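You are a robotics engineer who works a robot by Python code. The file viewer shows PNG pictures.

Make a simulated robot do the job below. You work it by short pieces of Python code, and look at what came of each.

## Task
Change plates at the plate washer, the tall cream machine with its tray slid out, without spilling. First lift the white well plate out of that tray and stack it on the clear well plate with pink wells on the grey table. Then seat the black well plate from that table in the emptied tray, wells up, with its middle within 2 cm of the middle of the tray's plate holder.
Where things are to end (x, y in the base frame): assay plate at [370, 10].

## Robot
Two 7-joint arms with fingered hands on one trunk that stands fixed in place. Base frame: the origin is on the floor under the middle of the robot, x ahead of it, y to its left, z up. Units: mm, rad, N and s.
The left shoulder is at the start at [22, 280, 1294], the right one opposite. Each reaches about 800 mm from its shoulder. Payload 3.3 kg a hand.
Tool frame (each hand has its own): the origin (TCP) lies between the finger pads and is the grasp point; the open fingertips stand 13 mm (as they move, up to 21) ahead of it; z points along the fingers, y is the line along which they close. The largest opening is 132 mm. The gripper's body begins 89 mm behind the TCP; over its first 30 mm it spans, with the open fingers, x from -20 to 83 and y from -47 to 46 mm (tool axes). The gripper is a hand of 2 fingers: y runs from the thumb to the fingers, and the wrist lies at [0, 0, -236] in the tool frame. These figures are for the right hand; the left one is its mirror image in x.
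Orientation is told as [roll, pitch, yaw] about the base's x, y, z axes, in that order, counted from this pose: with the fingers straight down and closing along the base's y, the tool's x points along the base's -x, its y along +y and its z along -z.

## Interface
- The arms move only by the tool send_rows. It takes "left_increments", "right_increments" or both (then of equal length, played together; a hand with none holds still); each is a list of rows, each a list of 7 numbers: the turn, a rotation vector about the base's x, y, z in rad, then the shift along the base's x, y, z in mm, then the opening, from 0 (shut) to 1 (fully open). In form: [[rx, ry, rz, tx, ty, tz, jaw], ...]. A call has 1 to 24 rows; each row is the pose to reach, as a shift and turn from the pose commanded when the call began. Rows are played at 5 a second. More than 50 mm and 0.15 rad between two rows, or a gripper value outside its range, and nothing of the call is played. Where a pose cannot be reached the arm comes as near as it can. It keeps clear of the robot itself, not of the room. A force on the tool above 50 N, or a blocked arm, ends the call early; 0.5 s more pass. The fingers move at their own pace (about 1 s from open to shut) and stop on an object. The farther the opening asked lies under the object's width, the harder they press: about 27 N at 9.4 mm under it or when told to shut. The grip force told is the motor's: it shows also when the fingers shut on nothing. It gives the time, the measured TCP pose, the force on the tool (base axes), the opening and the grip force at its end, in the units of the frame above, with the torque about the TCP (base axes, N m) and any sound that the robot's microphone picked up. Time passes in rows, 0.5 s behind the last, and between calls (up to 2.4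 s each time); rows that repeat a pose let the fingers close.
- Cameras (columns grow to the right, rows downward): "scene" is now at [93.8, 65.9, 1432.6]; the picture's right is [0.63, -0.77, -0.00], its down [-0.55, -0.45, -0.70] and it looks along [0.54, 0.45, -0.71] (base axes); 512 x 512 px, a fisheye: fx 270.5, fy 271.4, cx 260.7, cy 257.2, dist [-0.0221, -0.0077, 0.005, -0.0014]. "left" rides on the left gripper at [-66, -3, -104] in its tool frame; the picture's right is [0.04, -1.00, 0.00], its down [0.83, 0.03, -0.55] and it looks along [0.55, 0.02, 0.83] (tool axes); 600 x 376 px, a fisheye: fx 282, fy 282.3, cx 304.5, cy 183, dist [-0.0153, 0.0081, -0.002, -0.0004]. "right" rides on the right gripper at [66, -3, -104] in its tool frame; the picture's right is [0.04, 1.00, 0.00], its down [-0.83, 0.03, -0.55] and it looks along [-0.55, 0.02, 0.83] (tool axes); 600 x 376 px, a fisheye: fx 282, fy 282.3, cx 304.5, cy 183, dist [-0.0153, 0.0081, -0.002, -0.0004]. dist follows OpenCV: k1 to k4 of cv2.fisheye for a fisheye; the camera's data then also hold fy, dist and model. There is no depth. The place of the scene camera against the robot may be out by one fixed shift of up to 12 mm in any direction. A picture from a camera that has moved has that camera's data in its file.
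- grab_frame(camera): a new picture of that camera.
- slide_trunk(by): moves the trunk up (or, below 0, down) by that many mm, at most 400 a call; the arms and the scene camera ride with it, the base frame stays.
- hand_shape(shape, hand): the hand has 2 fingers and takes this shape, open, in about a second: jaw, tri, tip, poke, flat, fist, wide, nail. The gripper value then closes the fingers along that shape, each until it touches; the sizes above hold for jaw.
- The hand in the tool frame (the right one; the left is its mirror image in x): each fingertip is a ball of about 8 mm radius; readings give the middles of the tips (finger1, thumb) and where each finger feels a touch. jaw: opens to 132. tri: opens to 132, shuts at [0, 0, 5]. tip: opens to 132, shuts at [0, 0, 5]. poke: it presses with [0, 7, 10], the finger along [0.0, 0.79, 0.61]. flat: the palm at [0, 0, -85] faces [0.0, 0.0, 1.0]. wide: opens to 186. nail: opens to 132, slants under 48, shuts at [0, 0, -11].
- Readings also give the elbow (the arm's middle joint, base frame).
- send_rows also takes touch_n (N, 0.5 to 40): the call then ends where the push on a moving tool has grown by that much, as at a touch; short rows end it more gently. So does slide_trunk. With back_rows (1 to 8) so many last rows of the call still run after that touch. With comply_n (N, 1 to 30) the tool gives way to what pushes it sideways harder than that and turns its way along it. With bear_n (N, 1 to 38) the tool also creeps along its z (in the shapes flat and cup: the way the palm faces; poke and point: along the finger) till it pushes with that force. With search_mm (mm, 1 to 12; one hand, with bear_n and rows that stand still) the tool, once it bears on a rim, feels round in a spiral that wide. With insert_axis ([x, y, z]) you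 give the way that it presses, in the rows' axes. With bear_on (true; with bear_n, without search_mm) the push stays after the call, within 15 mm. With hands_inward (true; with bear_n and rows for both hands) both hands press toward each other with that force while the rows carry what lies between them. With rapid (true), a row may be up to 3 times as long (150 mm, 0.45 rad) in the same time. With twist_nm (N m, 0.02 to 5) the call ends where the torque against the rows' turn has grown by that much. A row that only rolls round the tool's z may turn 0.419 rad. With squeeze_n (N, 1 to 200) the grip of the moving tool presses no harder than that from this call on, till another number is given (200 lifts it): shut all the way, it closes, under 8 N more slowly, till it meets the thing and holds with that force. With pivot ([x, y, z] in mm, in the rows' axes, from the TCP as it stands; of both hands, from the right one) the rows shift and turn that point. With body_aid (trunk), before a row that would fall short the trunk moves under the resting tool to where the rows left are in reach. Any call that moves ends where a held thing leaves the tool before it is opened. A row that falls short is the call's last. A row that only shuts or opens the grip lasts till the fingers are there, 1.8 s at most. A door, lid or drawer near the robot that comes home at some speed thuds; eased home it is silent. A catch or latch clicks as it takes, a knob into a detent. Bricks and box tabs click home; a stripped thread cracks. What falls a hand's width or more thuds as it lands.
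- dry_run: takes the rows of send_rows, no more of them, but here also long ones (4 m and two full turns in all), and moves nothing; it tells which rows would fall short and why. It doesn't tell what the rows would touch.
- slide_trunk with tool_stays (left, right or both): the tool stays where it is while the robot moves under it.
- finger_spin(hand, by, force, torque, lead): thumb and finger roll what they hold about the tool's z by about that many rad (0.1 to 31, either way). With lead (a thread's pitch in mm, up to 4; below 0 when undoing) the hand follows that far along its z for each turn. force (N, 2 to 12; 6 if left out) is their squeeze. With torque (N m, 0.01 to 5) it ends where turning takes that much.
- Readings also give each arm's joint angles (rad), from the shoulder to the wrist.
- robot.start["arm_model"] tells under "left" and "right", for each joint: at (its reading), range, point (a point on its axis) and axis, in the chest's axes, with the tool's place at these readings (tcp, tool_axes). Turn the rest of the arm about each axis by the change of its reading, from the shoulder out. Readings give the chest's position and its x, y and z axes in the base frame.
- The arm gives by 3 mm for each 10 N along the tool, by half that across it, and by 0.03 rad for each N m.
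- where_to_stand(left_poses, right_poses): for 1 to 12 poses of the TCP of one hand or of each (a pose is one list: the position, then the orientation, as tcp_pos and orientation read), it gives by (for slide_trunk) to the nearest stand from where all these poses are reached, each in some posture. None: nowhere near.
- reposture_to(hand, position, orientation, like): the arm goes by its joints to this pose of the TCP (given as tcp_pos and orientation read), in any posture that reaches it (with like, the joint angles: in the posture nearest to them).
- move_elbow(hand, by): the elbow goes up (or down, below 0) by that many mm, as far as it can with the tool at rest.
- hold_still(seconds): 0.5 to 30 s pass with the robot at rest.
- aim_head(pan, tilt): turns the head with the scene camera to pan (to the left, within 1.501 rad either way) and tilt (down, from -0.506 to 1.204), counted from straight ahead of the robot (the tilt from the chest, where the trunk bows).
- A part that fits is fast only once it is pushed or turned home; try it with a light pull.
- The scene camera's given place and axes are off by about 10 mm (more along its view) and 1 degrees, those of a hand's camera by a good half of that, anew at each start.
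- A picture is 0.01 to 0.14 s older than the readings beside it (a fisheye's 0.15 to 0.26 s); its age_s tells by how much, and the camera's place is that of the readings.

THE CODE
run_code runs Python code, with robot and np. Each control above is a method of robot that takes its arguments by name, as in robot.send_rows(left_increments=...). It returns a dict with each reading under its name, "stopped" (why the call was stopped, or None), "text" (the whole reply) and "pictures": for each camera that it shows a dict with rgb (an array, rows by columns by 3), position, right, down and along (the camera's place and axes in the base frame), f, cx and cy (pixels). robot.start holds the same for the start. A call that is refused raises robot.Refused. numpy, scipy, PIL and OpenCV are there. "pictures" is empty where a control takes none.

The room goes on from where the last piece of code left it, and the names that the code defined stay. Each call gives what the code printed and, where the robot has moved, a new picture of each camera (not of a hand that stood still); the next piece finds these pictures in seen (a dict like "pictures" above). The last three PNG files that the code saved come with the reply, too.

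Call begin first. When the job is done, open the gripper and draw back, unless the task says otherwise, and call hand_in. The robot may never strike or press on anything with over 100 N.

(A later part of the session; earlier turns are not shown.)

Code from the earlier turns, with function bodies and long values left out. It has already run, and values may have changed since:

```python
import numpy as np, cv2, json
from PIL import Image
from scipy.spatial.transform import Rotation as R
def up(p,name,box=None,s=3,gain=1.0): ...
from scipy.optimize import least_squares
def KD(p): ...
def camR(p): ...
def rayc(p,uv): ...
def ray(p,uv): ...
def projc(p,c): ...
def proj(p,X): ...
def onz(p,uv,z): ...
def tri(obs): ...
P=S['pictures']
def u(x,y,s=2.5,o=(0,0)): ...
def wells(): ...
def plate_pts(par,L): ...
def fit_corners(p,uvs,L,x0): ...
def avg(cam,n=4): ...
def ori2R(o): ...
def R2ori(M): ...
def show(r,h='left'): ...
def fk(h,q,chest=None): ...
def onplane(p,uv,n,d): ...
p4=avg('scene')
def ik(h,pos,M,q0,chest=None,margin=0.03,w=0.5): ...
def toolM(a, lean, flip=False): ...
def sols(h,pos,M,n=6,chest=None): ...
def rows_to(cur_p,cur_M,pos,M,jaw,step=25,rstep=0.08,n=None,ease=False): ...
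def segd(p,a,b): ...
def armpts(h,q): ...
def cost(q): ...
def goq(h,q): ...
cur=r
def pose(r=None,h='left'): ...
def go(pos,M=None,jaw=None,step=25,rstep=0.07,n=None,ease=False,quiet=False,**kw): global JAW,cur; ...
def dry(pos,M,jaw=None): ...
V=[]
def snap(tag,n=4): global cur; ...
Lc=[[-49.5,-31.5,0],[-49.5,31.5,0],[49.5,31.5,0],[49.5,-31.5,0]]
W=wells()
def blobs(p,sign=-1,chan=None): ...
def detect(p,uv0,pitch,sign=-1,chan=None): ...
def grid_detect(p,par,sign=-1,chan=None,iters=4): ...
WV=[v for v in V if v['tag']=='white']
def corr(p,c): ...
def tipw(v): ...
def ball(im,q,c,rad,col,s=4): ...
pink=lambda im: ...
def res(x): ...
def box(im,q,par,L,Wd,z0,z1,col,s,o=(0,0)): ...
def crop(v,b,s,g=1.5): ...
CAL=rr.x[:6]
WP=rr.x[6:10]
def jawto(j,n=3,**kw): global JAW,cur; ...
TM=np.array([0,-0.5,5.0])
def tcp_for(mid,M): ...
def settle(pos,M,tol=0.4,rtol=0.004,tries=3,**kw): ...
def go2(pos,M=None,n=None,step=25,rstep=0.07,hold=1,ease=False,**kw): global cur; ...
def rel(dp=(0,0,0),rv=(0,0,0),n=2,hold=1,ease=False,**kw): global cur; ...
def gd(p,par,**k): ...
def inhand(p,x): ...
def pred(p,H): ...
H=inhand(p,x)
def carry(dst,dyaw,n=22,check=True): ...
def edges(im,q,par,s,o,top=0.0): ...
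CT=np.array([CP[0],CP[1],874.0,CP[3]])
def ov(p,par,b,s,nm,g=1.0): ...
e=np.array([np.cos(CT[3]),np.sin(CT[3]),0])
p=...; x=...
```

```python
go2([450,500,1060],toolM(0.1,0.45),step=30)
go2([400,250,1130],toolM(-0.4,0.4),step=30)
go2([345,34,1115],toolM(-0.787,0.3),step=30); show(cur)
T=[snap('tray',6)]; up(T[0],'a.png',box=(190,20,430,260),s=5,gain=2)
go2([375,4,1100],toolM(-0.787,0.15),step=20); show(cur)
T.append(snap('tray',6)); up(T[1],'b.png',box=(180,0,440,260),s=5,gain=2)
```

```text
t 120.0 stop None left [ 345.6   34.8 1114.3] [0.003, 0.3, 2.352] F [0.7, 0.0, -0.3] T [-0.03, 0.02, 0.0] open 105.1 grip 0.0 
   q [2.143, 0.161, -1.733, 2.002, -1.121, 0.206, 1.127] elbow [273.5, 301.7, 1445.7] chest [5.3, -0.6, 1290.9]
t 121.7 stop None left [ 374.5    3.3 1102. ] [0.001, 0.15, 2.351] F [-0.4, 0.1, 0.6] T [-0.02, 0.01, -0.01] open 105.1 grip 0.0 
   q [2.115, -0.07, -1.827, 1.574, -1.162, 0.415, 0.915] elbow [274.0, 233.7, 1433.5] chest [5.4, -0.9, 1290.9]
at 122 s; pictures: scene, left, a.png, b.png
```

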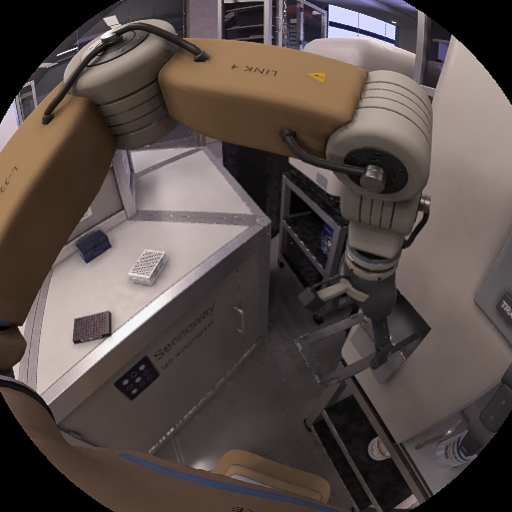

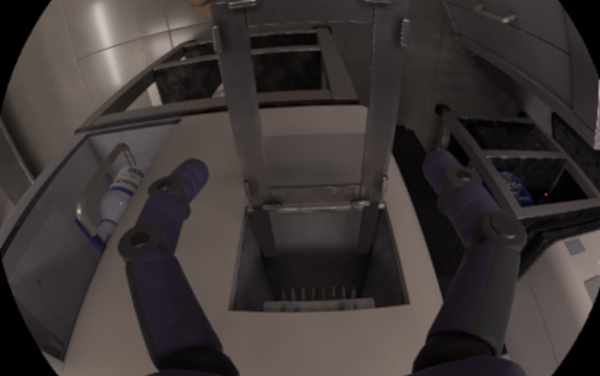

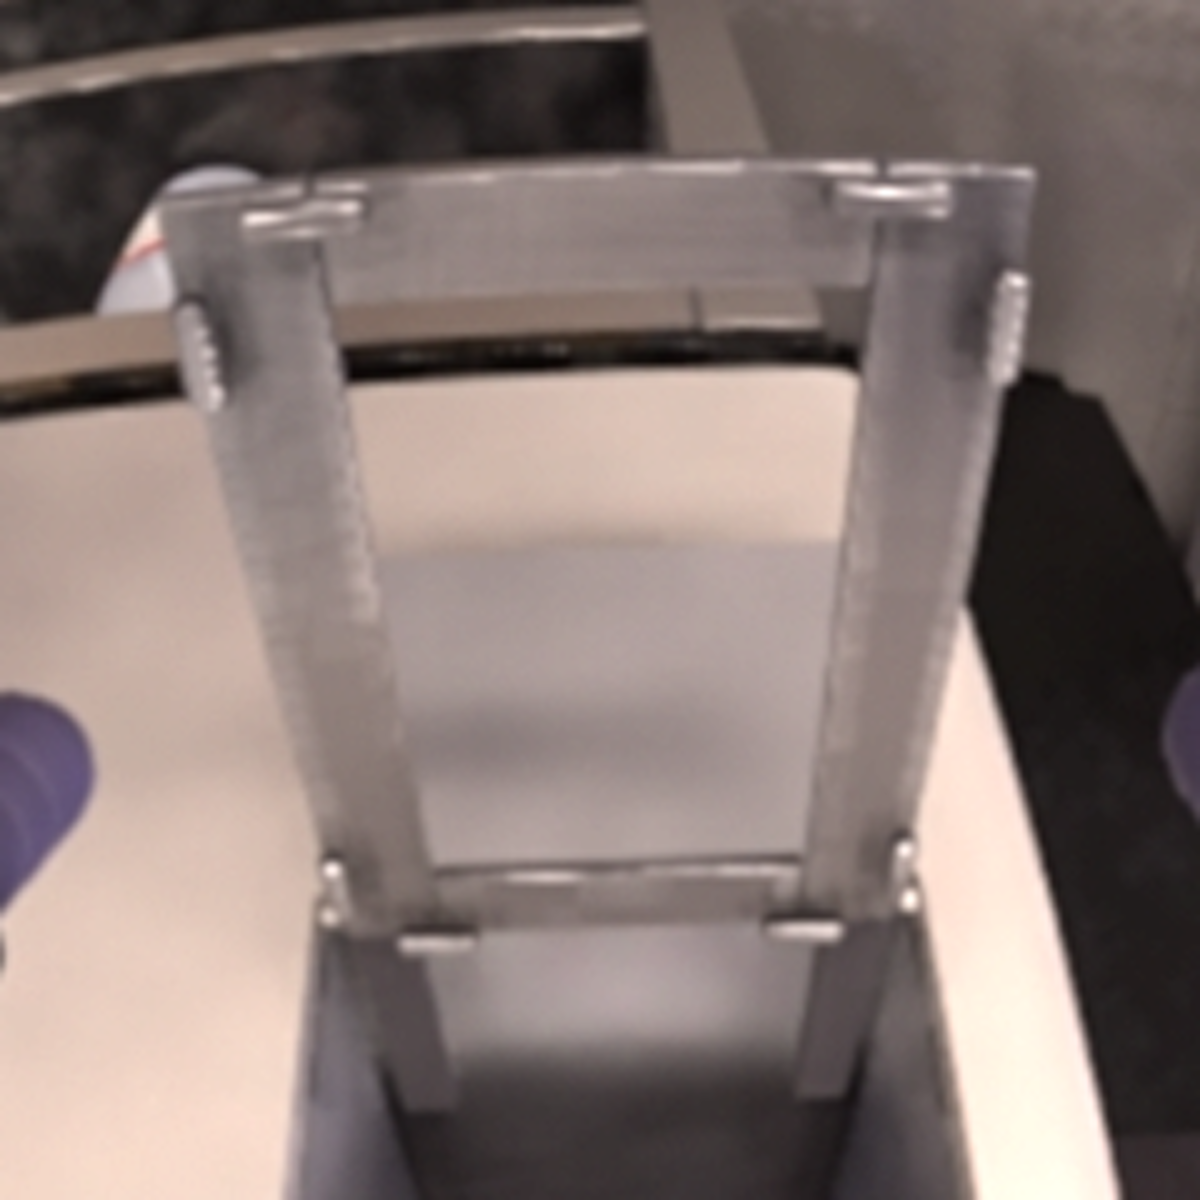

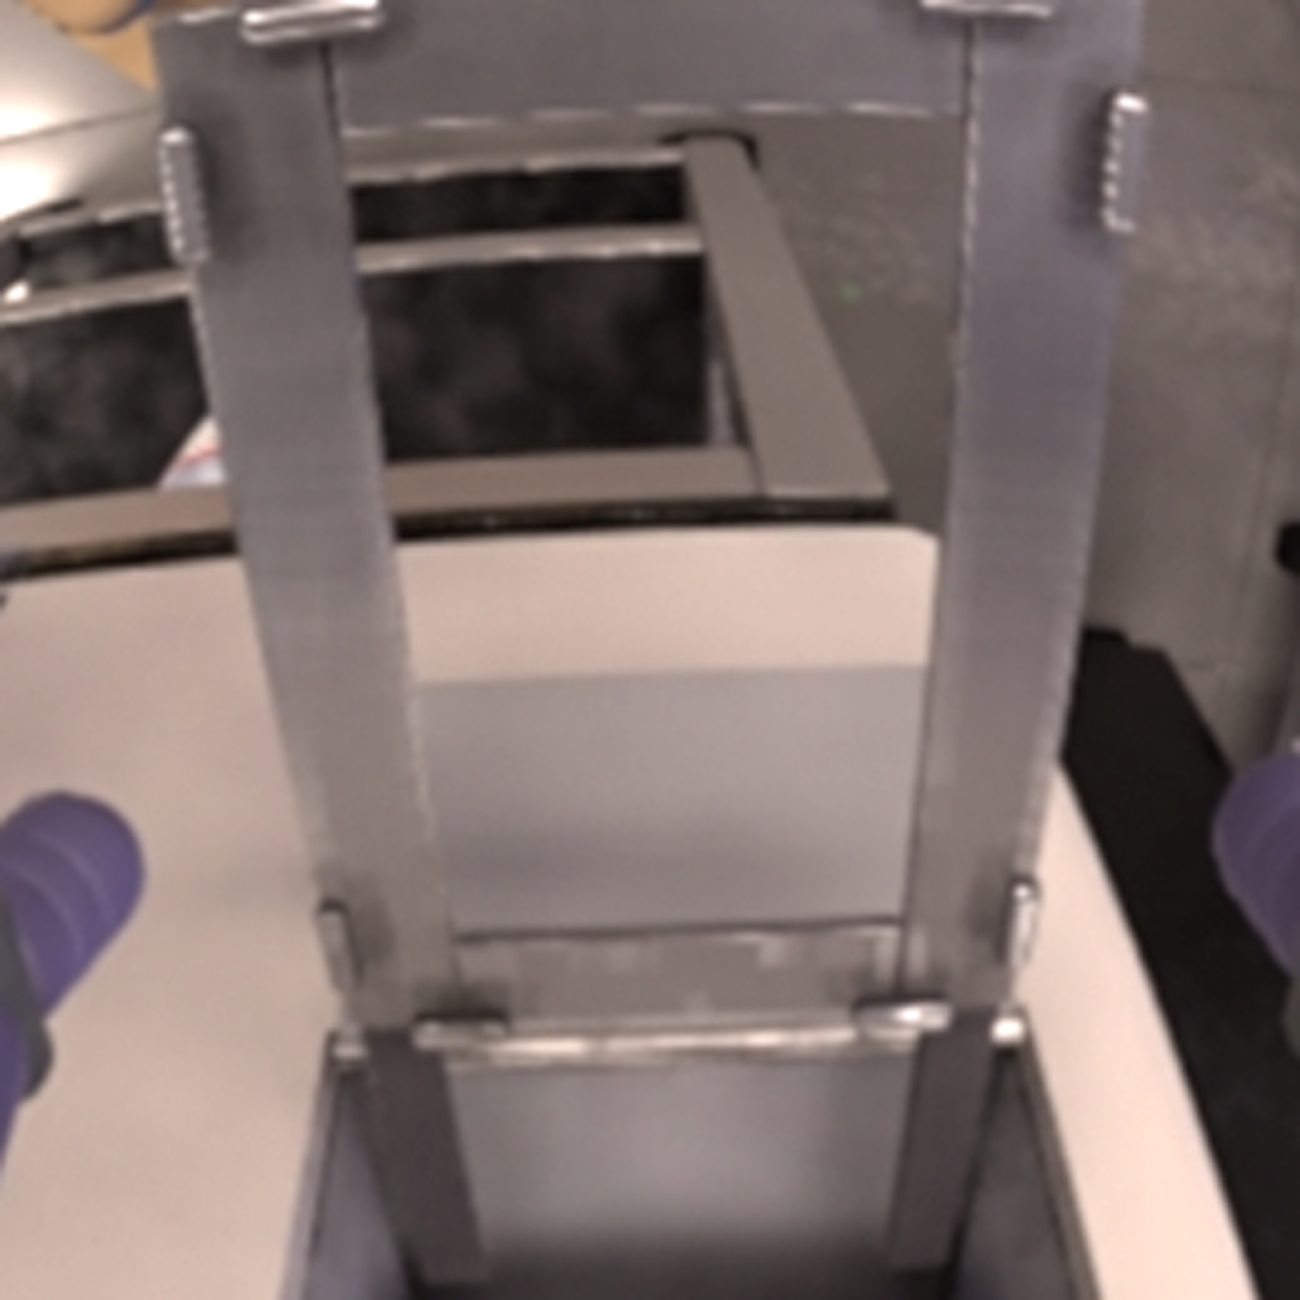

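```python
def rect(q,par,z,hx=85,hy=62,s=7,g=2.0,draw=True):
    xs=np.arange(-hx*s,hx*s)/s; ys=np.arange(-hy*s,hy*s)/s
    X,Y=np.meshgrid(xs,-ys); L=np.stack([X.ravel(),Y.ravel(),np.zeros(X.size)],1)
    uv=proj(q,plate_pts([par[0],par[1],z,par[3]],L)).astype(np.float32)
    im=cv2.remap(np.clip(q['rgb']*float(g),0,255).astype(np.uint8),uv[:,0].reshape(X.shape),uv[:,1].reshape(X.shape),cv2.INTER_CUBIC)
    if draw:
        cv2.rectangle(im,(int(round((hx-63.88)*s)),int(round((hy-42.74)*s))),(int(round((hx+63.88)*s)),int(round((hy+42.74)*s))),(0,255,0),1)
        for k in range(-80,81,10):
            cv2.line(im,((hx+k)*s,hy*s-5),((hx+k)*s,hy*s+5),(255,0,0),1)
            if abs(k)<hy: cv2.line(im,(hx*s-5,(hy+k)*s),(hx*s+5,(hy+k)*s),(255,0,0),1)
    return im
Image.fromarray(rect(corr(T[0],CAL),WP,1056)).save('a.png')
Image.fromarray(rect(corr(T[1],CAL),WP,1056)).save('b.png')
Image.fromarray(rect(corr(T[1],CAL),WP,1061)).save('c.png')
```

```text
at 122 s; pictures: a.png, b.png, c.png
```

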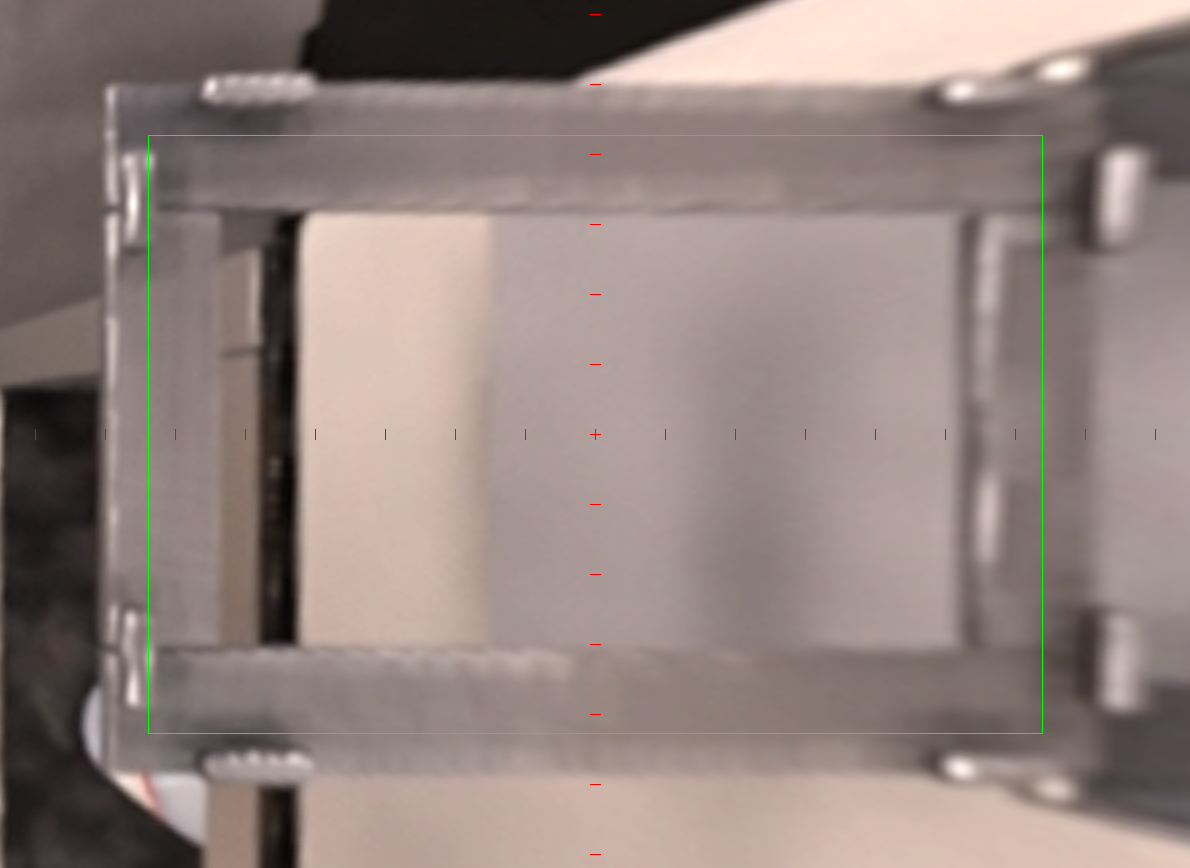

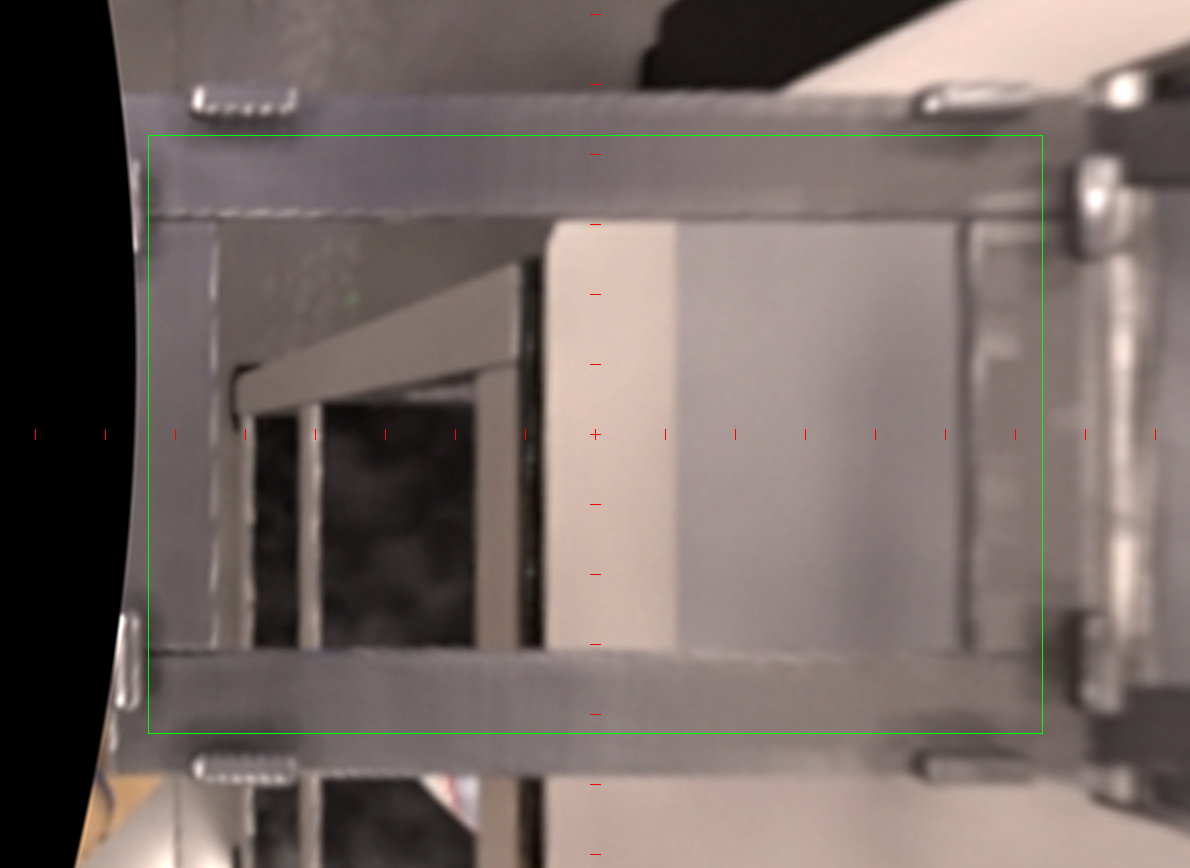

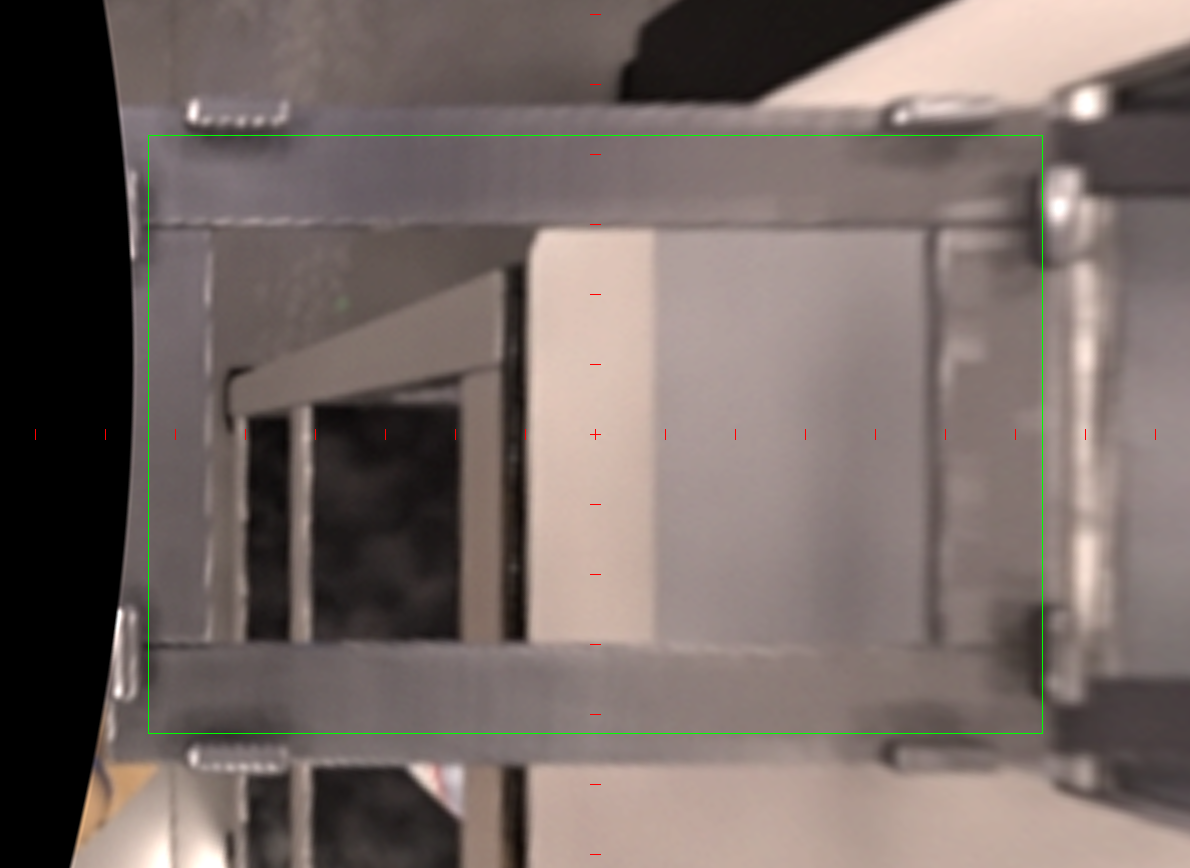

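```python
o=(160,170)
cs=onz(p4,[u(140,738,7,o),u(205,603,7,o),u(472,640,7,o),u(423,780,7,o)],875); print(cs.mean(0))
cs=onz(corr(P['left'],CAL),[u(305,238),u(374,116),u(440,172),u(368,288)],875); print(cs.mean(0),np.arctan2(*(cs[1]-cs[0]+cs[2]-cs[3])[1::-1]))
go2([350,60,1130],toolM(-0.787,0.3),step=20)
go2([380,280,1110],toolM(-0.787,0.3),step=30); show(cur)
dry([300,560,1000],toolM(-0.8,0.3))
go2([300,560,1000],toolM(-0.8,0.3),step=25); show(cur)
dry([258,632,875],toolM(-0.8,0.3))
```

```text
[259.48 635.53 875.  ]
[251.5  619.04 875.  ] -0.8106629261949327
t 126.5 stop None left [ 377.4  280.8 1112. ] [0.002, 0.303, 2.356] F [-0.6, -0.2, 0.9] T [0.02, 0.0, 0.02] open 105.1 grip 0.0 
   q [2.203, 0.953, -1.899, 2.133, -1.251, 0.279, 0.438] elbow [183.8, 503.5, 1394.4] chest [4.4, 1.2, 1290.3]
every row is in reach
left fingertips at the last pose, as now bent (base frame): [[259.0, 516.0, 994.0], [345.0, 601.0, 995.0]]
t 129.8 stop None left [300.3 559.4 999.9] [0.002, 0.296, 2.343] F [-0.2, 0.4, 0.7] T [0.01, 0.01, 0.02] open 105.1 grip 0.1 
   q [2.053, 1.613, -2.004, 1.574, -1.408, 0.199, -0.815] elbow [41.1, 571.8, 1289.3] chest [3.7, 3.4, 1294.8]
every row is in reach
left fingertips at the last pose, as now bent (base frame): [[217.0, 589.0, 869.0], [303.0, 673.0, 870.0]]
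at 130 s; pictures: scene, left
```

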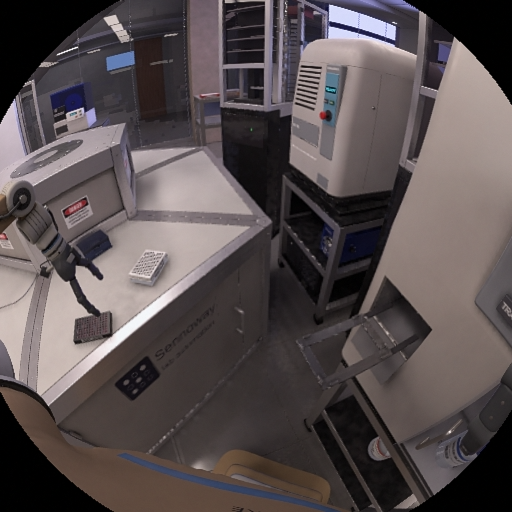

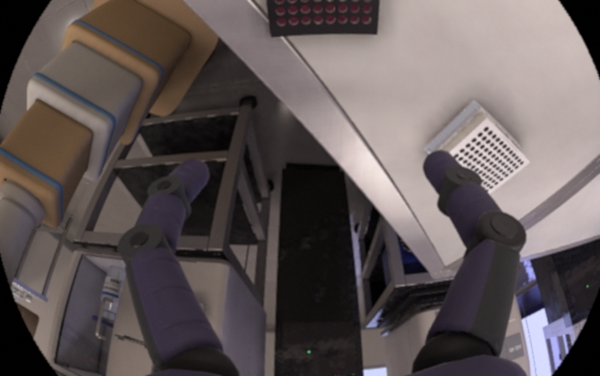

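```python
go2([235,640,930],toolM(-0.81,0.3),step=12); show(cur)
B=[snap('black',6)]; up(B[0],'a.png',s=2.5,gain=1.3)
```

```text
t 132.5 stop None left [234.3 640.9 930.6] [-0.004, 0.3, 2.332] F [-0.8, 0.4, -1.4] T [0.0, -0.03, 0.03] open 105.1 grip 0.1 
   q [1.871, 1.682, -2.126, 1.234, -1.203, 0.339, -1.22] elbow [19.4, 570.6, 1277.3] chest [3.4, 3.8, 1294.8]
at 133 s; pictures: scene, left, a.png
```

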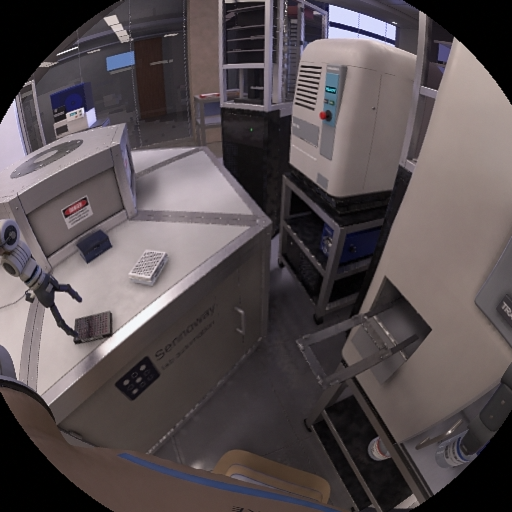

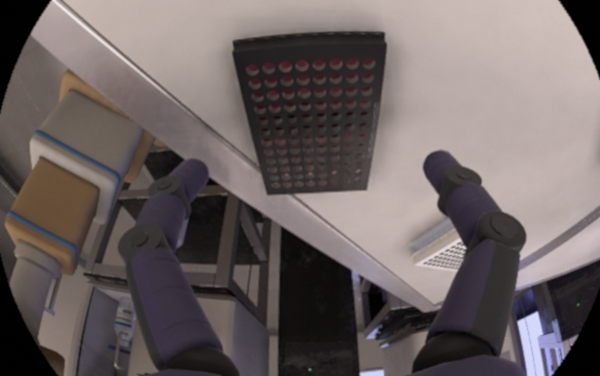

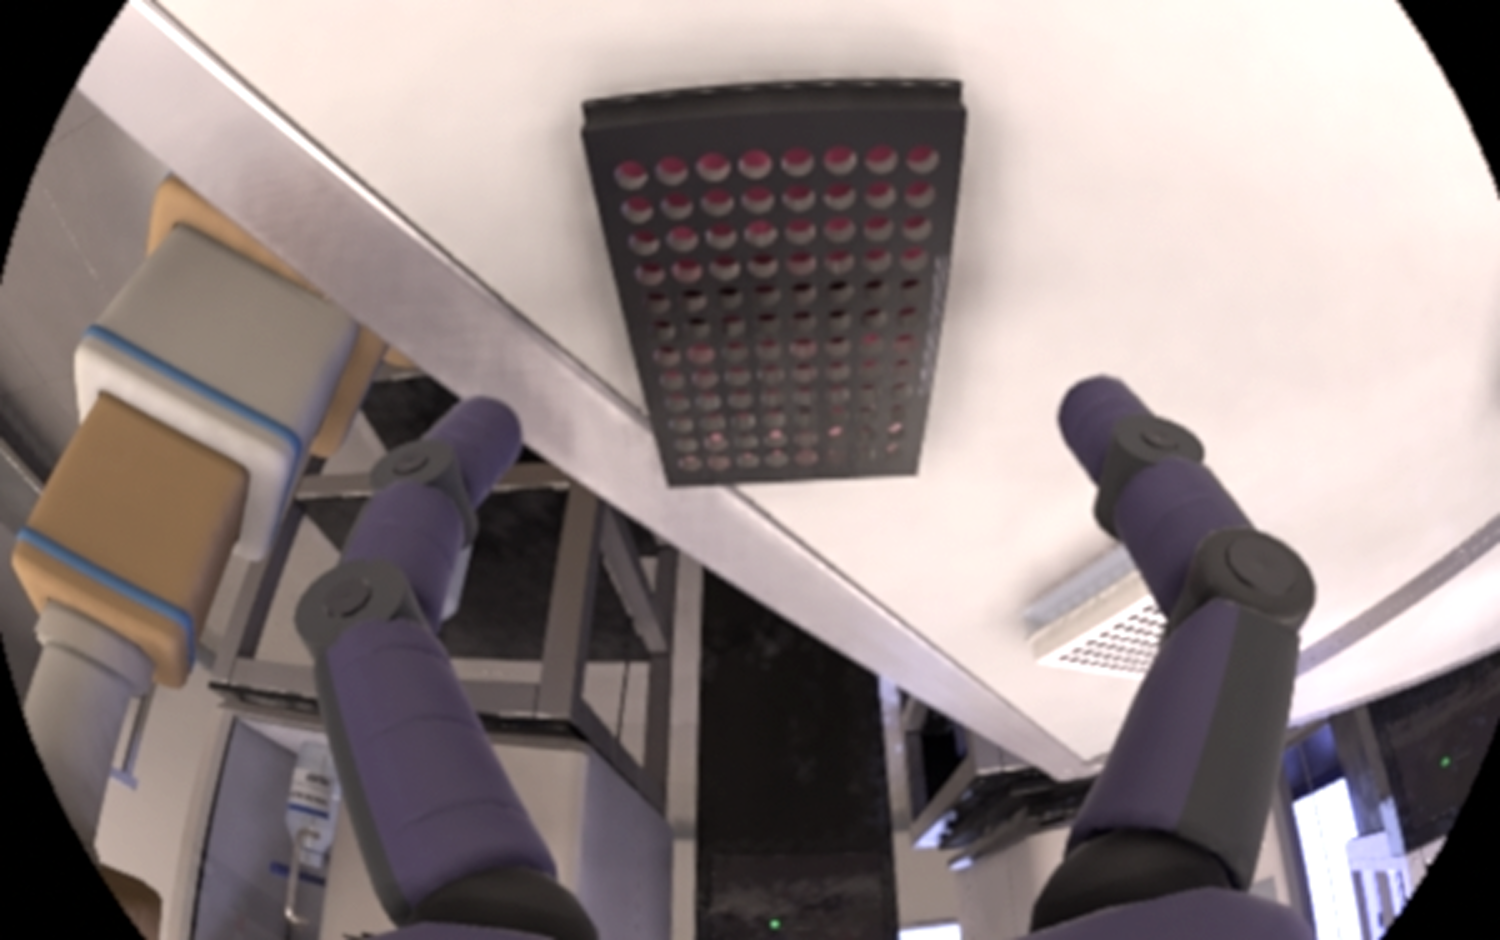

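```python
from scipy.ndimage import map_coordinates
def pts6(x,L): return x[:3]+L@R.from_euler('xyz',x[3:6]).as_matrix().T
def edge_obs(q,x,L,Nrm,sign,rad=4):
    g=cv2.GaussianBlur(q['rgb'].astype(np.float32).mean(2),(0,0),0.6)
    uv=proj(q,pts6(x,L)); tang=np.cross(Nrm,[0,0,1]); t=proj(q,pts6(x,L+tang))-uv; n2=np.stack([t[:,1],-t[:,0]],1); n2/=np.linalg.norm(n2,axis=1)[:,None]
    n2*=np.sign(((proj(q,pts6(x,L+Nrm))-uv)*n2).sum(1))[:,None]
    ds=np.arange(-rad,rad+0.01,0.1); out=[];st=[]
    for a,n in zip(uv,n2):
        pp=a[None]+ds[:,None]*n[None]; v=map_coordinates(g,[pp[:,1],pp[:,0]],order=3,mode='nearest'); d=np.gradient(v)*10
        d=np.abs(d) if sign==0 else d*sign
        k=np.argmax(d); out.append(pp[k]); st.append(d[k])
    return np.array(out),n2,np.array(st)
def outline(TL,TW,n=12):
    t=np.linspace(-0.9,0.9,n)
    L=np.vstack([np.stack([t*TL/2,np.full(n,s*TW/2),np.zeros(n)],1) for s in (1,-1)]+[np.stack([np.full(n,TL/2),t*TW/2,np.zeros(n)],1)])
    N=np.vstack([np.tile([0,s,0],(n,1)) for s in (1,-1)]+[np.tile([1,0,0],(n,1))]).astype(float)
    return L,N
for v in (WV[5],[v for v in V if v['tag']=='white2'][1]):
    q=corr(v,CAL); _,xw,_=grid_detect(q,WP)
    L,N=outline(123.8,81.5); ob,n2,st=edge_obs(q,xw,L,N,-1)
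    d=((ob-proj(q,pts6(xw,L)))*n2).sum(1)/((proj(q,pts6(xw,L+N))-proj(q,pts6(xw,L)))*n2).sum(1); print(np.median(d.reshape(3,-1),axis=1))
q=corr(B[0],CAL)
print(fit_corners(q,[u(631,176),u(922,159),u(893,448),u(690,462)],Lc,[255,625,875,-0.81]))
xb,err=fit_corners(q,[u(582,132),u(966,108),u(917,474),u(668,486)],[[-61.9,-40.75,0],[-61.9,40.75,0],[61.9,40.75,0],[61.9,-40.75,0]],[255,625,875,-0.81]); print(xb,err)
```

```text
[0.05 0.   0.44]
[ 0.16 -0.07  0.93]
(array([252.94, 623.13, 873.72,  -0.78]), np.float64(1.0679628374892332))
[253.2  622.91 873.29  -0.78] 0.6137969293216443
at 133 s; pictures: none, as the robot has not moved
```

```python
def fit_black(p,par,free=False,rows=5,verbose=True,edges_sign=0):
    q=corr(p,CAL); x=np.r_[par[:3],0,0,par[3]] if len(par)==4 else np.array(par,float)
    Wn=W[:8*rows]; L,N=outline(123.9,81.5)
    ch=lambda im: im[...,0]*0.5+im[...,1]*0.5
    for it in range(4):
        uv=proj(q,pts6(x,Wn)); A=np.stack([proj(q,pts6(x,Wn+[9,0,0]))-uv,proj(q,pts6(x,Wn+[0,9,0]))-uv],2)
        det=detect(q,uv,A,1,lambda im: im[...,0])
        ob,n2,st=edge_obs(q,x,L,N,edges_sign,rad=4 if it<2 else 2); w=np.clip(st/8,0,1)
        def f(y):
            return np.r_[(proj(q,pts6(y,Wn))-det).ravel()*0.4,((ob-proj(q,pts6(y,L)))*n2).sum(1)*w,y[3:5]*(10 if free else 3000)]
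        r=least_squares(f,x,loss='soft_l1',f_scale=0.2); x=r.x
    if verbose: print('black',x[:3],np.round(x[3:],4).tolist(),'well err',np.median(np.abs(r.fun[:len(Wn)*2]))/0.4,'edge',np.median(np.abs(r.fun[len(Wn)*2:-2])))
    return x
xb6=fit_black(B[0],xb); fit_black(B[0],xb,free=True)
BP=np.r_[xb6[:2],874.5,xb6[5]]
LB=0.3
MB=toolM(BP[3],LB); GB=tcp_for(BP[:3]+[0,0,-5],MB); print(GB)
go2(GB+[0,0,25],MB,step=8); show(cur)
B.append(snap('black',6)); xb6=fit_black(B[1],BP); fit_black(B[1],BP,free=True)
ov(B[1],np.r_[xb6[:3],xb6[5]],(170,0,460,220),5,'a.png',1.5)
```

```text
black [253.14 622.87 874.07] [-0.0, 0.0, -0.7865] well err 0.5409825444645051 edge 0.11117382825597746
black [253.12 622.95 874.3 ] [-0.0025, 0.0059, -0.7873] well err 0.4994633444774621 edge 0.10707854272935269
[251.74 623.56 874.28]
t 134.5 stop None left [252.5 621.4 897.5] [0.003, 0.301, 2.349] F [0.8, 0.0, 0.4] T [0.0, -0.01, 0.03] open 105.1 grip 0.1 
   q [1.799, 1.616, -2.257, 1.302, -0.967, 0.372, -1.044] elbow [32.6, 572.5, 1279.5] chest [3.4, 3.8, 1294.8]
black [252.59 624.34 874.56] [-0.0, 0.0, -0.7864] well err 0.22896258940130565 edge 0.1009789507989124
black [252.59 624.36 874.6 ] [-0.0013, 0.0009, -0.7865] well err 0.24506286027416738 edge 0.09561140374356578
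at 135 s; pictures: scene, left, a.png
```

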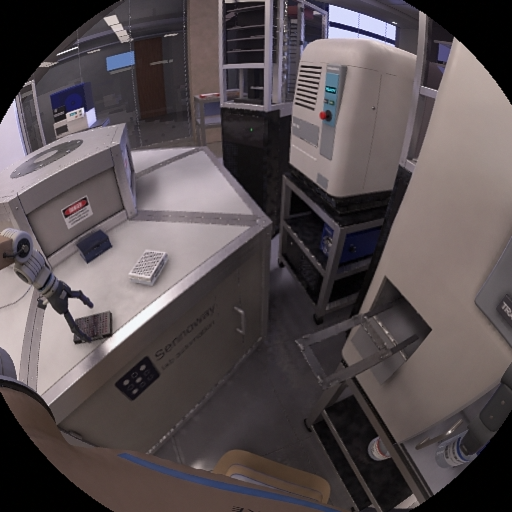

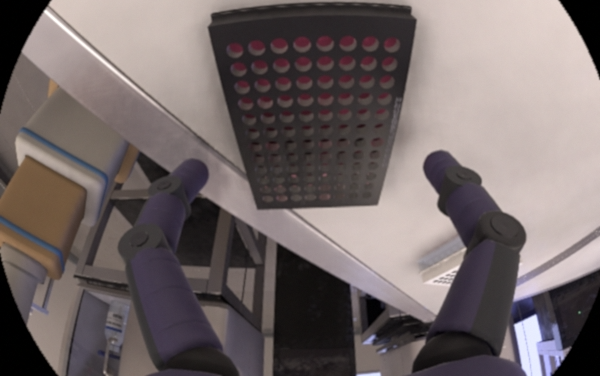

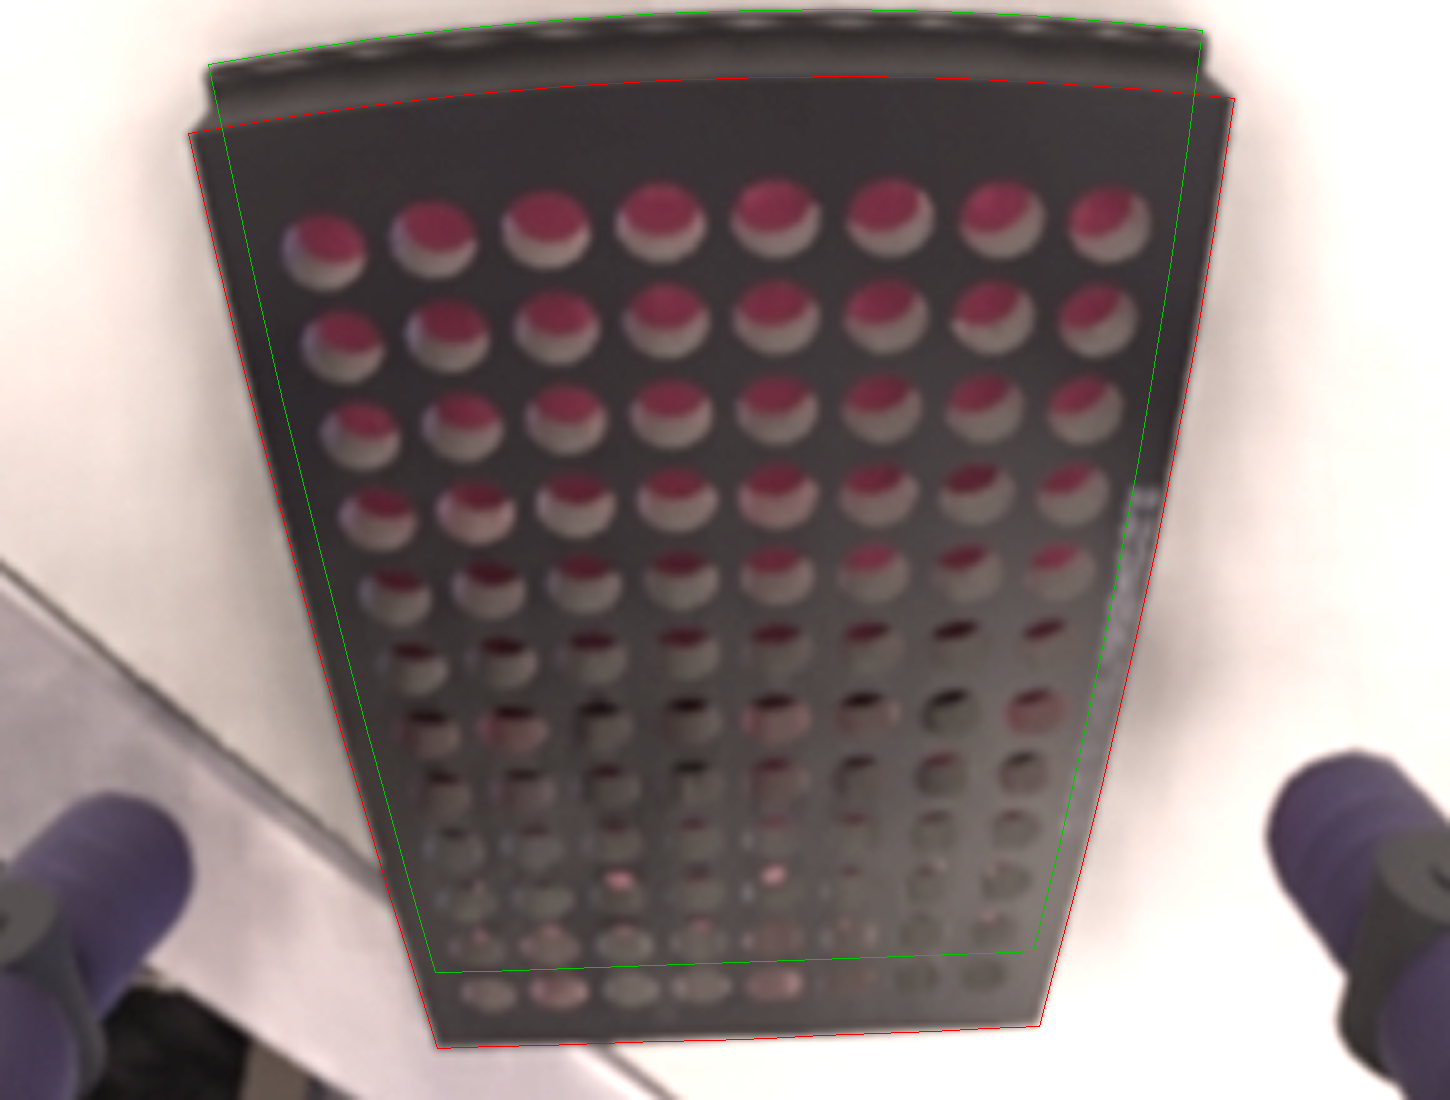

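```python
CIT=np.mean([v['M'].T@(v['position']-v['tcp']) for v in V],0); CRT=R.from_matrix([v['M'].T@camR(v) for v in V]).mean().as_matrix(); print(CIT)
def camtool(p):
    M=camR(p)@CRT.T; return p['position']-M@CIT,M
def ballerr(p,x,depth=5.0):
    t,M=camtool(p); return x[:3]-[0,0,depth]-(t+M@TM)
d=ballerr(B[1],xb6); print(d)
rel(d+[0,0,5],(0,0,0.003),n=6,touch_n=3); show(cur)
p=snap('black',4); xb6=fit_black(p,BP); d=ballerr(p,xb6); print(d,R2ori(camtool(p)[1]))
rel(d,n=4,touch_n=2.5); show(cur)
p=snap('black',4); xb6=fit_black(p,BP); d=ballerr(p,xb6); print(d,np.round(R2ori(camtool(p)[1]),3).tolist())
```

```text
[ -66.72   -1.68 -103.68]
[ -1.76   3.22 -23.  ]
t 136.6 stop None left [251.6 626.4 878.6] [0.005, 0.302, 2.358] F [-0.4, 0.3, 0.6] T [0.0, 0.01, 0.0] open 105.1 grip 0.1 
   q [1.728, 1.574, -2.321, 1.262, -0.829, 0.429, -0.995] elbow [42.9, 570.5, 1277.0] chest [3.6, 3.8, 1294.8]
black [252.85 625.32 874.57] [-0.0, 0.0, -0.7868] well err 0.6759019163382048 edge 0.11243665075150712
[-0.09 -0.99 -4.37] [0.01 0.3  2.36]
t 138.3 stop None left [251.4 623.6 875.3] [0.005, 0.302, 2.357] F [0.3, -0.2, -0.2] T [-0.01, 0.04, 0.01] open 105.1 grip 0.1 
   q [1.714, 1.569, -2.332, 1.267, -0.803, 0.431, -0.983] elbow [44.1, 570.3, 1279.1] chest [3.5, 3.8, 1294.8]
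black [253.96 624.99 875.92] [-0.0, 0.0, -0.7885] well err 0.966825168314358 edge 0.19882806564624983
[ 0.29 -0.02 -0.44] [0.005, 0.302, 2.357]
at 139 s; pictures: scene, left
```

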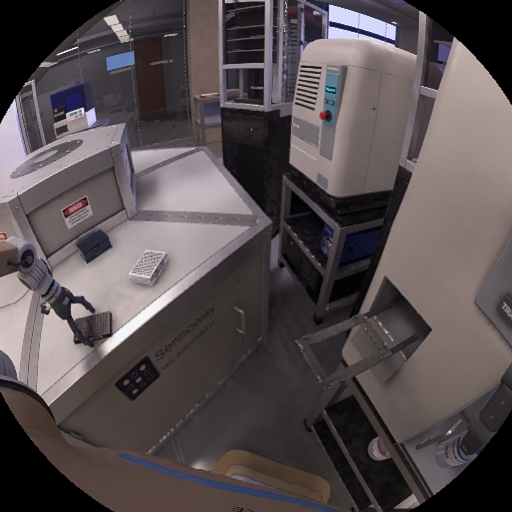

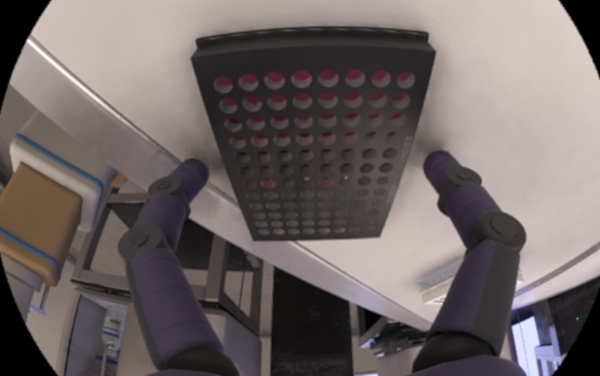

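```python
rel((0,0,-0.4),n=1)
jawto(0.68,n=4,squeeze_n=14); show(cur)
jawto(0.52,n=5,squeeze_n=14); show(cur); print(cur['left_fingertips'],cur.get('left_touch'))
p=snap('black',4); xb6=fit_black(p,BP); print(ballerr(p,xb6))
if cur['left_gripper_force']>10 and cur['left_opening']>72:
    rel((0,0,15),n=8,ease=True); show(cur); print(cur['left_fingertips'],cur.get('left_touch'))
    p=snap('black',6); xb6=fit_black(p,BP+[0,0,15,0],free=True); print(ballerr(p,xb6))
    ov(p,np.r_[xb6[:3],xb6[5]],(170,0,460,260),5,'a.png',1.5)
```

```text
t 141.3 stop None left [251.4 623.6 875.4] [0.005, 0.302, 2.357] F [-0.2, -0.3, -0.2] T [0.02, 0.0, -0.01] open 91.7 grip 0.0 
   q [1.714, 1.569, -2.332, 1.267, -0.803, 0.431, -0.983] elbow [44.1, 570.3, 1279.1] chest [3.5, 3.8, 1294.8]
t 143.1 stop None left [251.4 623.7 875.4] [0.003, 0.302, 2.357] F [0.1, 0.5, -0.2] T [0.02, -0.03, -0.01] open 74.3 grip 14.4 
   q [1.716, 1.571, -2.33, 1.269, -0.803, 0.431, -0.983] elbow [44.1, 570.3, 1279.1] chest [3.5, 3.8, 1294.8]
[[0.2, 43.0, 4.4], [-0.3, -48.1, 5.0]] [[-0.3, 37.3, 4.6], [0.0, -42.0, 4.4]]
black [249.95 621.69 876.48] [0.0, 0.0, -0.766] well err 0.968343863842179 edge 0.41643785905153924
[-3.68 -3.38  0.12]
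   >> stopped in row 9 (left hand): the held thing left the tool; the commanded pose is now the measured one ['stopped in row 9 (left hand): the held thing left the tool; the commanded pose is now the measured one']
t 146.2 stop stopped in row 9 (left hand): the held thing left the tool; the commanded pose is now the measured one left [251.3 625.7 889.8] [0.005, 0.302, 2.357] F [-0.3, 0.3, 0.3] T [0.01, 0.01, -0.02] open 67.7 grip 0.0 
   q [1.756, 1.602, -2.271, 1.279, -0.911, 0.401, -1.028] elbow [36.4, 571.4, 1277.6] chest [3.5, 3.8, 1294.8]
[[0.3, 41.8, 5.3], [-0.1, -42.8, 4.4]] None
black [252.35 623.38 888.93] [0.0208, -0.0125, -0.7878] well err 3.619757723330664 edge 0.12012136301037861
[-0.51 -1.21 -0.63]
at 147 s; pictures: scene, left, a.png
```

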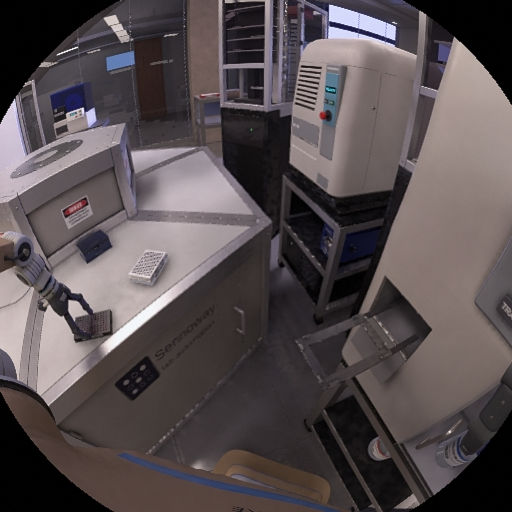

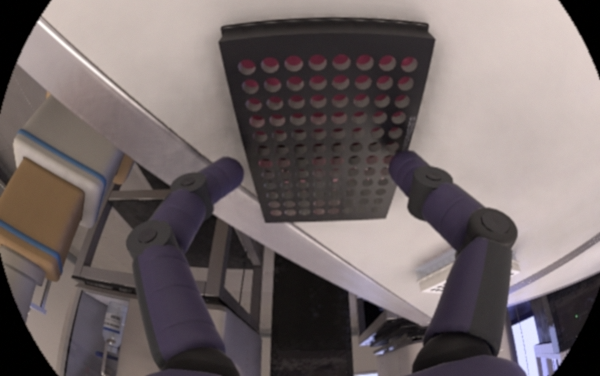

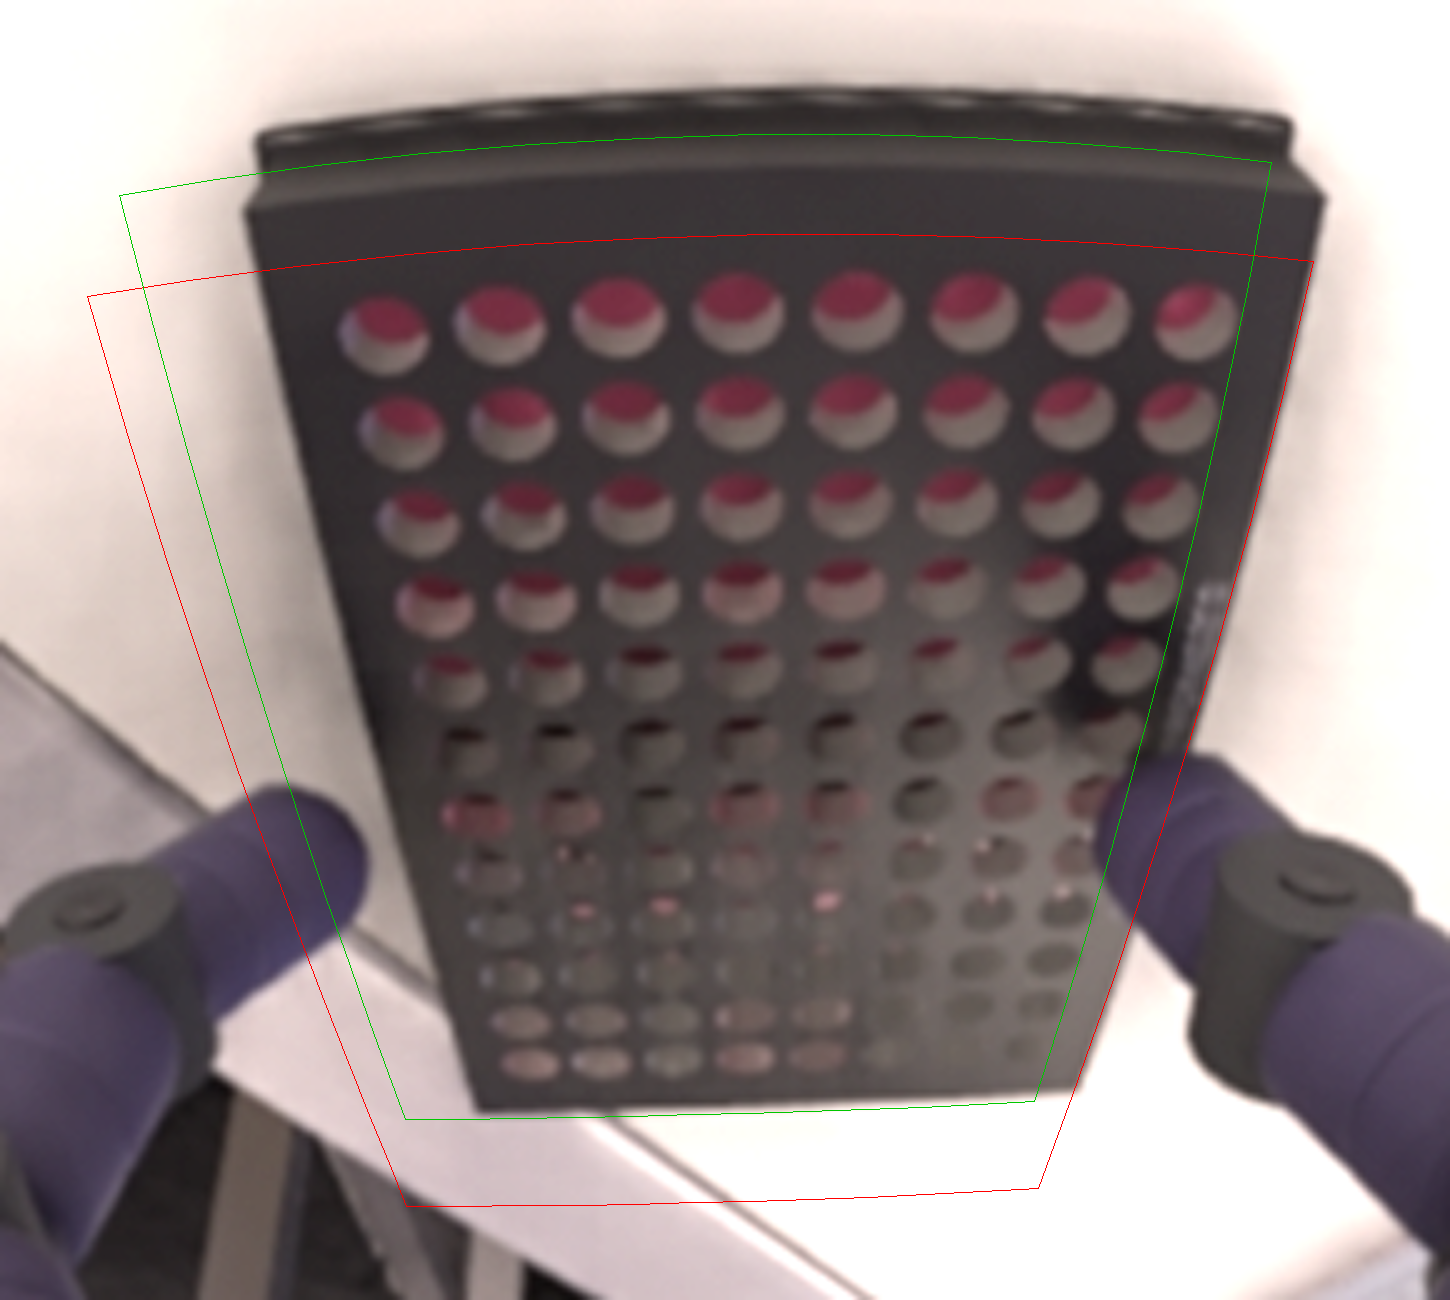

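```python
pg=V[-2]; pn=V[-1]
up(pg,'a.png',box=(150,0,480,270),s=4.5,gain=1.5)
o=(170,0)
xb,err=fit_corners(corr(pn,CAL),[u(245,212,5,o),u(1326,198,5,o),u(1080,1088,5,o),u(477,1112,5,o)],[[-61.9,-40.75,0],[-61.9,40.75,0],[61.9,40.75,0],[61.9,-40.75,0]],[255,625,875,-0.81]); print(xb,err)
xb6=fit_black(pn,xb,free=True)
up(V[-3],'b.png',box=(150,0,480,270),s=4.5,gain=1.5)
print(cur['text'])
```

```text
[258.53 628.23 874.    -0.78] 0.4560370989106275
black [258.27 628.35 874.55] [-0.0037, 0.0003, -0.7819] well err 0.47420313603742414 edge 0.1028640540447854
clock: 146.7
left_tcp_pos: [251.2, 625.7, 889.7]
left_orientation: [0.005, 0.302, 2.357]
left_ft_force: [0.4, -0.1, 0.1]
left_mean force: [-0.22, 0.17, 0.21]
left_torque: [-0.02, -0.03, -0.03]
left_opening: 67.8
left_gripper_force: 0.1
left_shape: jaw
left_fingertips: [[0.3, 41.8, 5.3], [-0.1, -42.8, 4.4]]
left_joint angles: [1.756, 1.602, -2.271, 1.279, -0.911, 0.401, -1.028]
left_elbow: [36.4, 571.4, 1277.6]
right_tcp_pos: [199.5, -103.1, 1303.1]
right_orientation: [0.098, 0.32, 0.647]
right_ft_force: [0.5, 0.5, 0.4]
right_mean force: [-0.31, 0.18, -0.09]
right_torque: [0.01, 0.04, -0.04]
right_opening: 90.8
right_gripper_force: 0.2
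right_shape: jaw
right_fingertips: [[0.3, 54.0, 4.9], [-0.2, -54.3, 4.1]]
right_joint angles: [2.859, -0.014, -2.025, 1.676, -1.243, 1.548, 0.829]
right_elbow: [114.9, -253.3, 1571.1]
trunk travel left (down, up): [-576.0, 185.0]
chest position: [3.5, 3.8, 1294.8]
chest axes: [[1.0, 0.0, -0.0092], [0.0, 1.0, -0.0027], [0.0092, 0.0027, 1.0]]
head pan, tilt: [0.4, 0.702]
at 147 s; pictures: a.png, b.png
```

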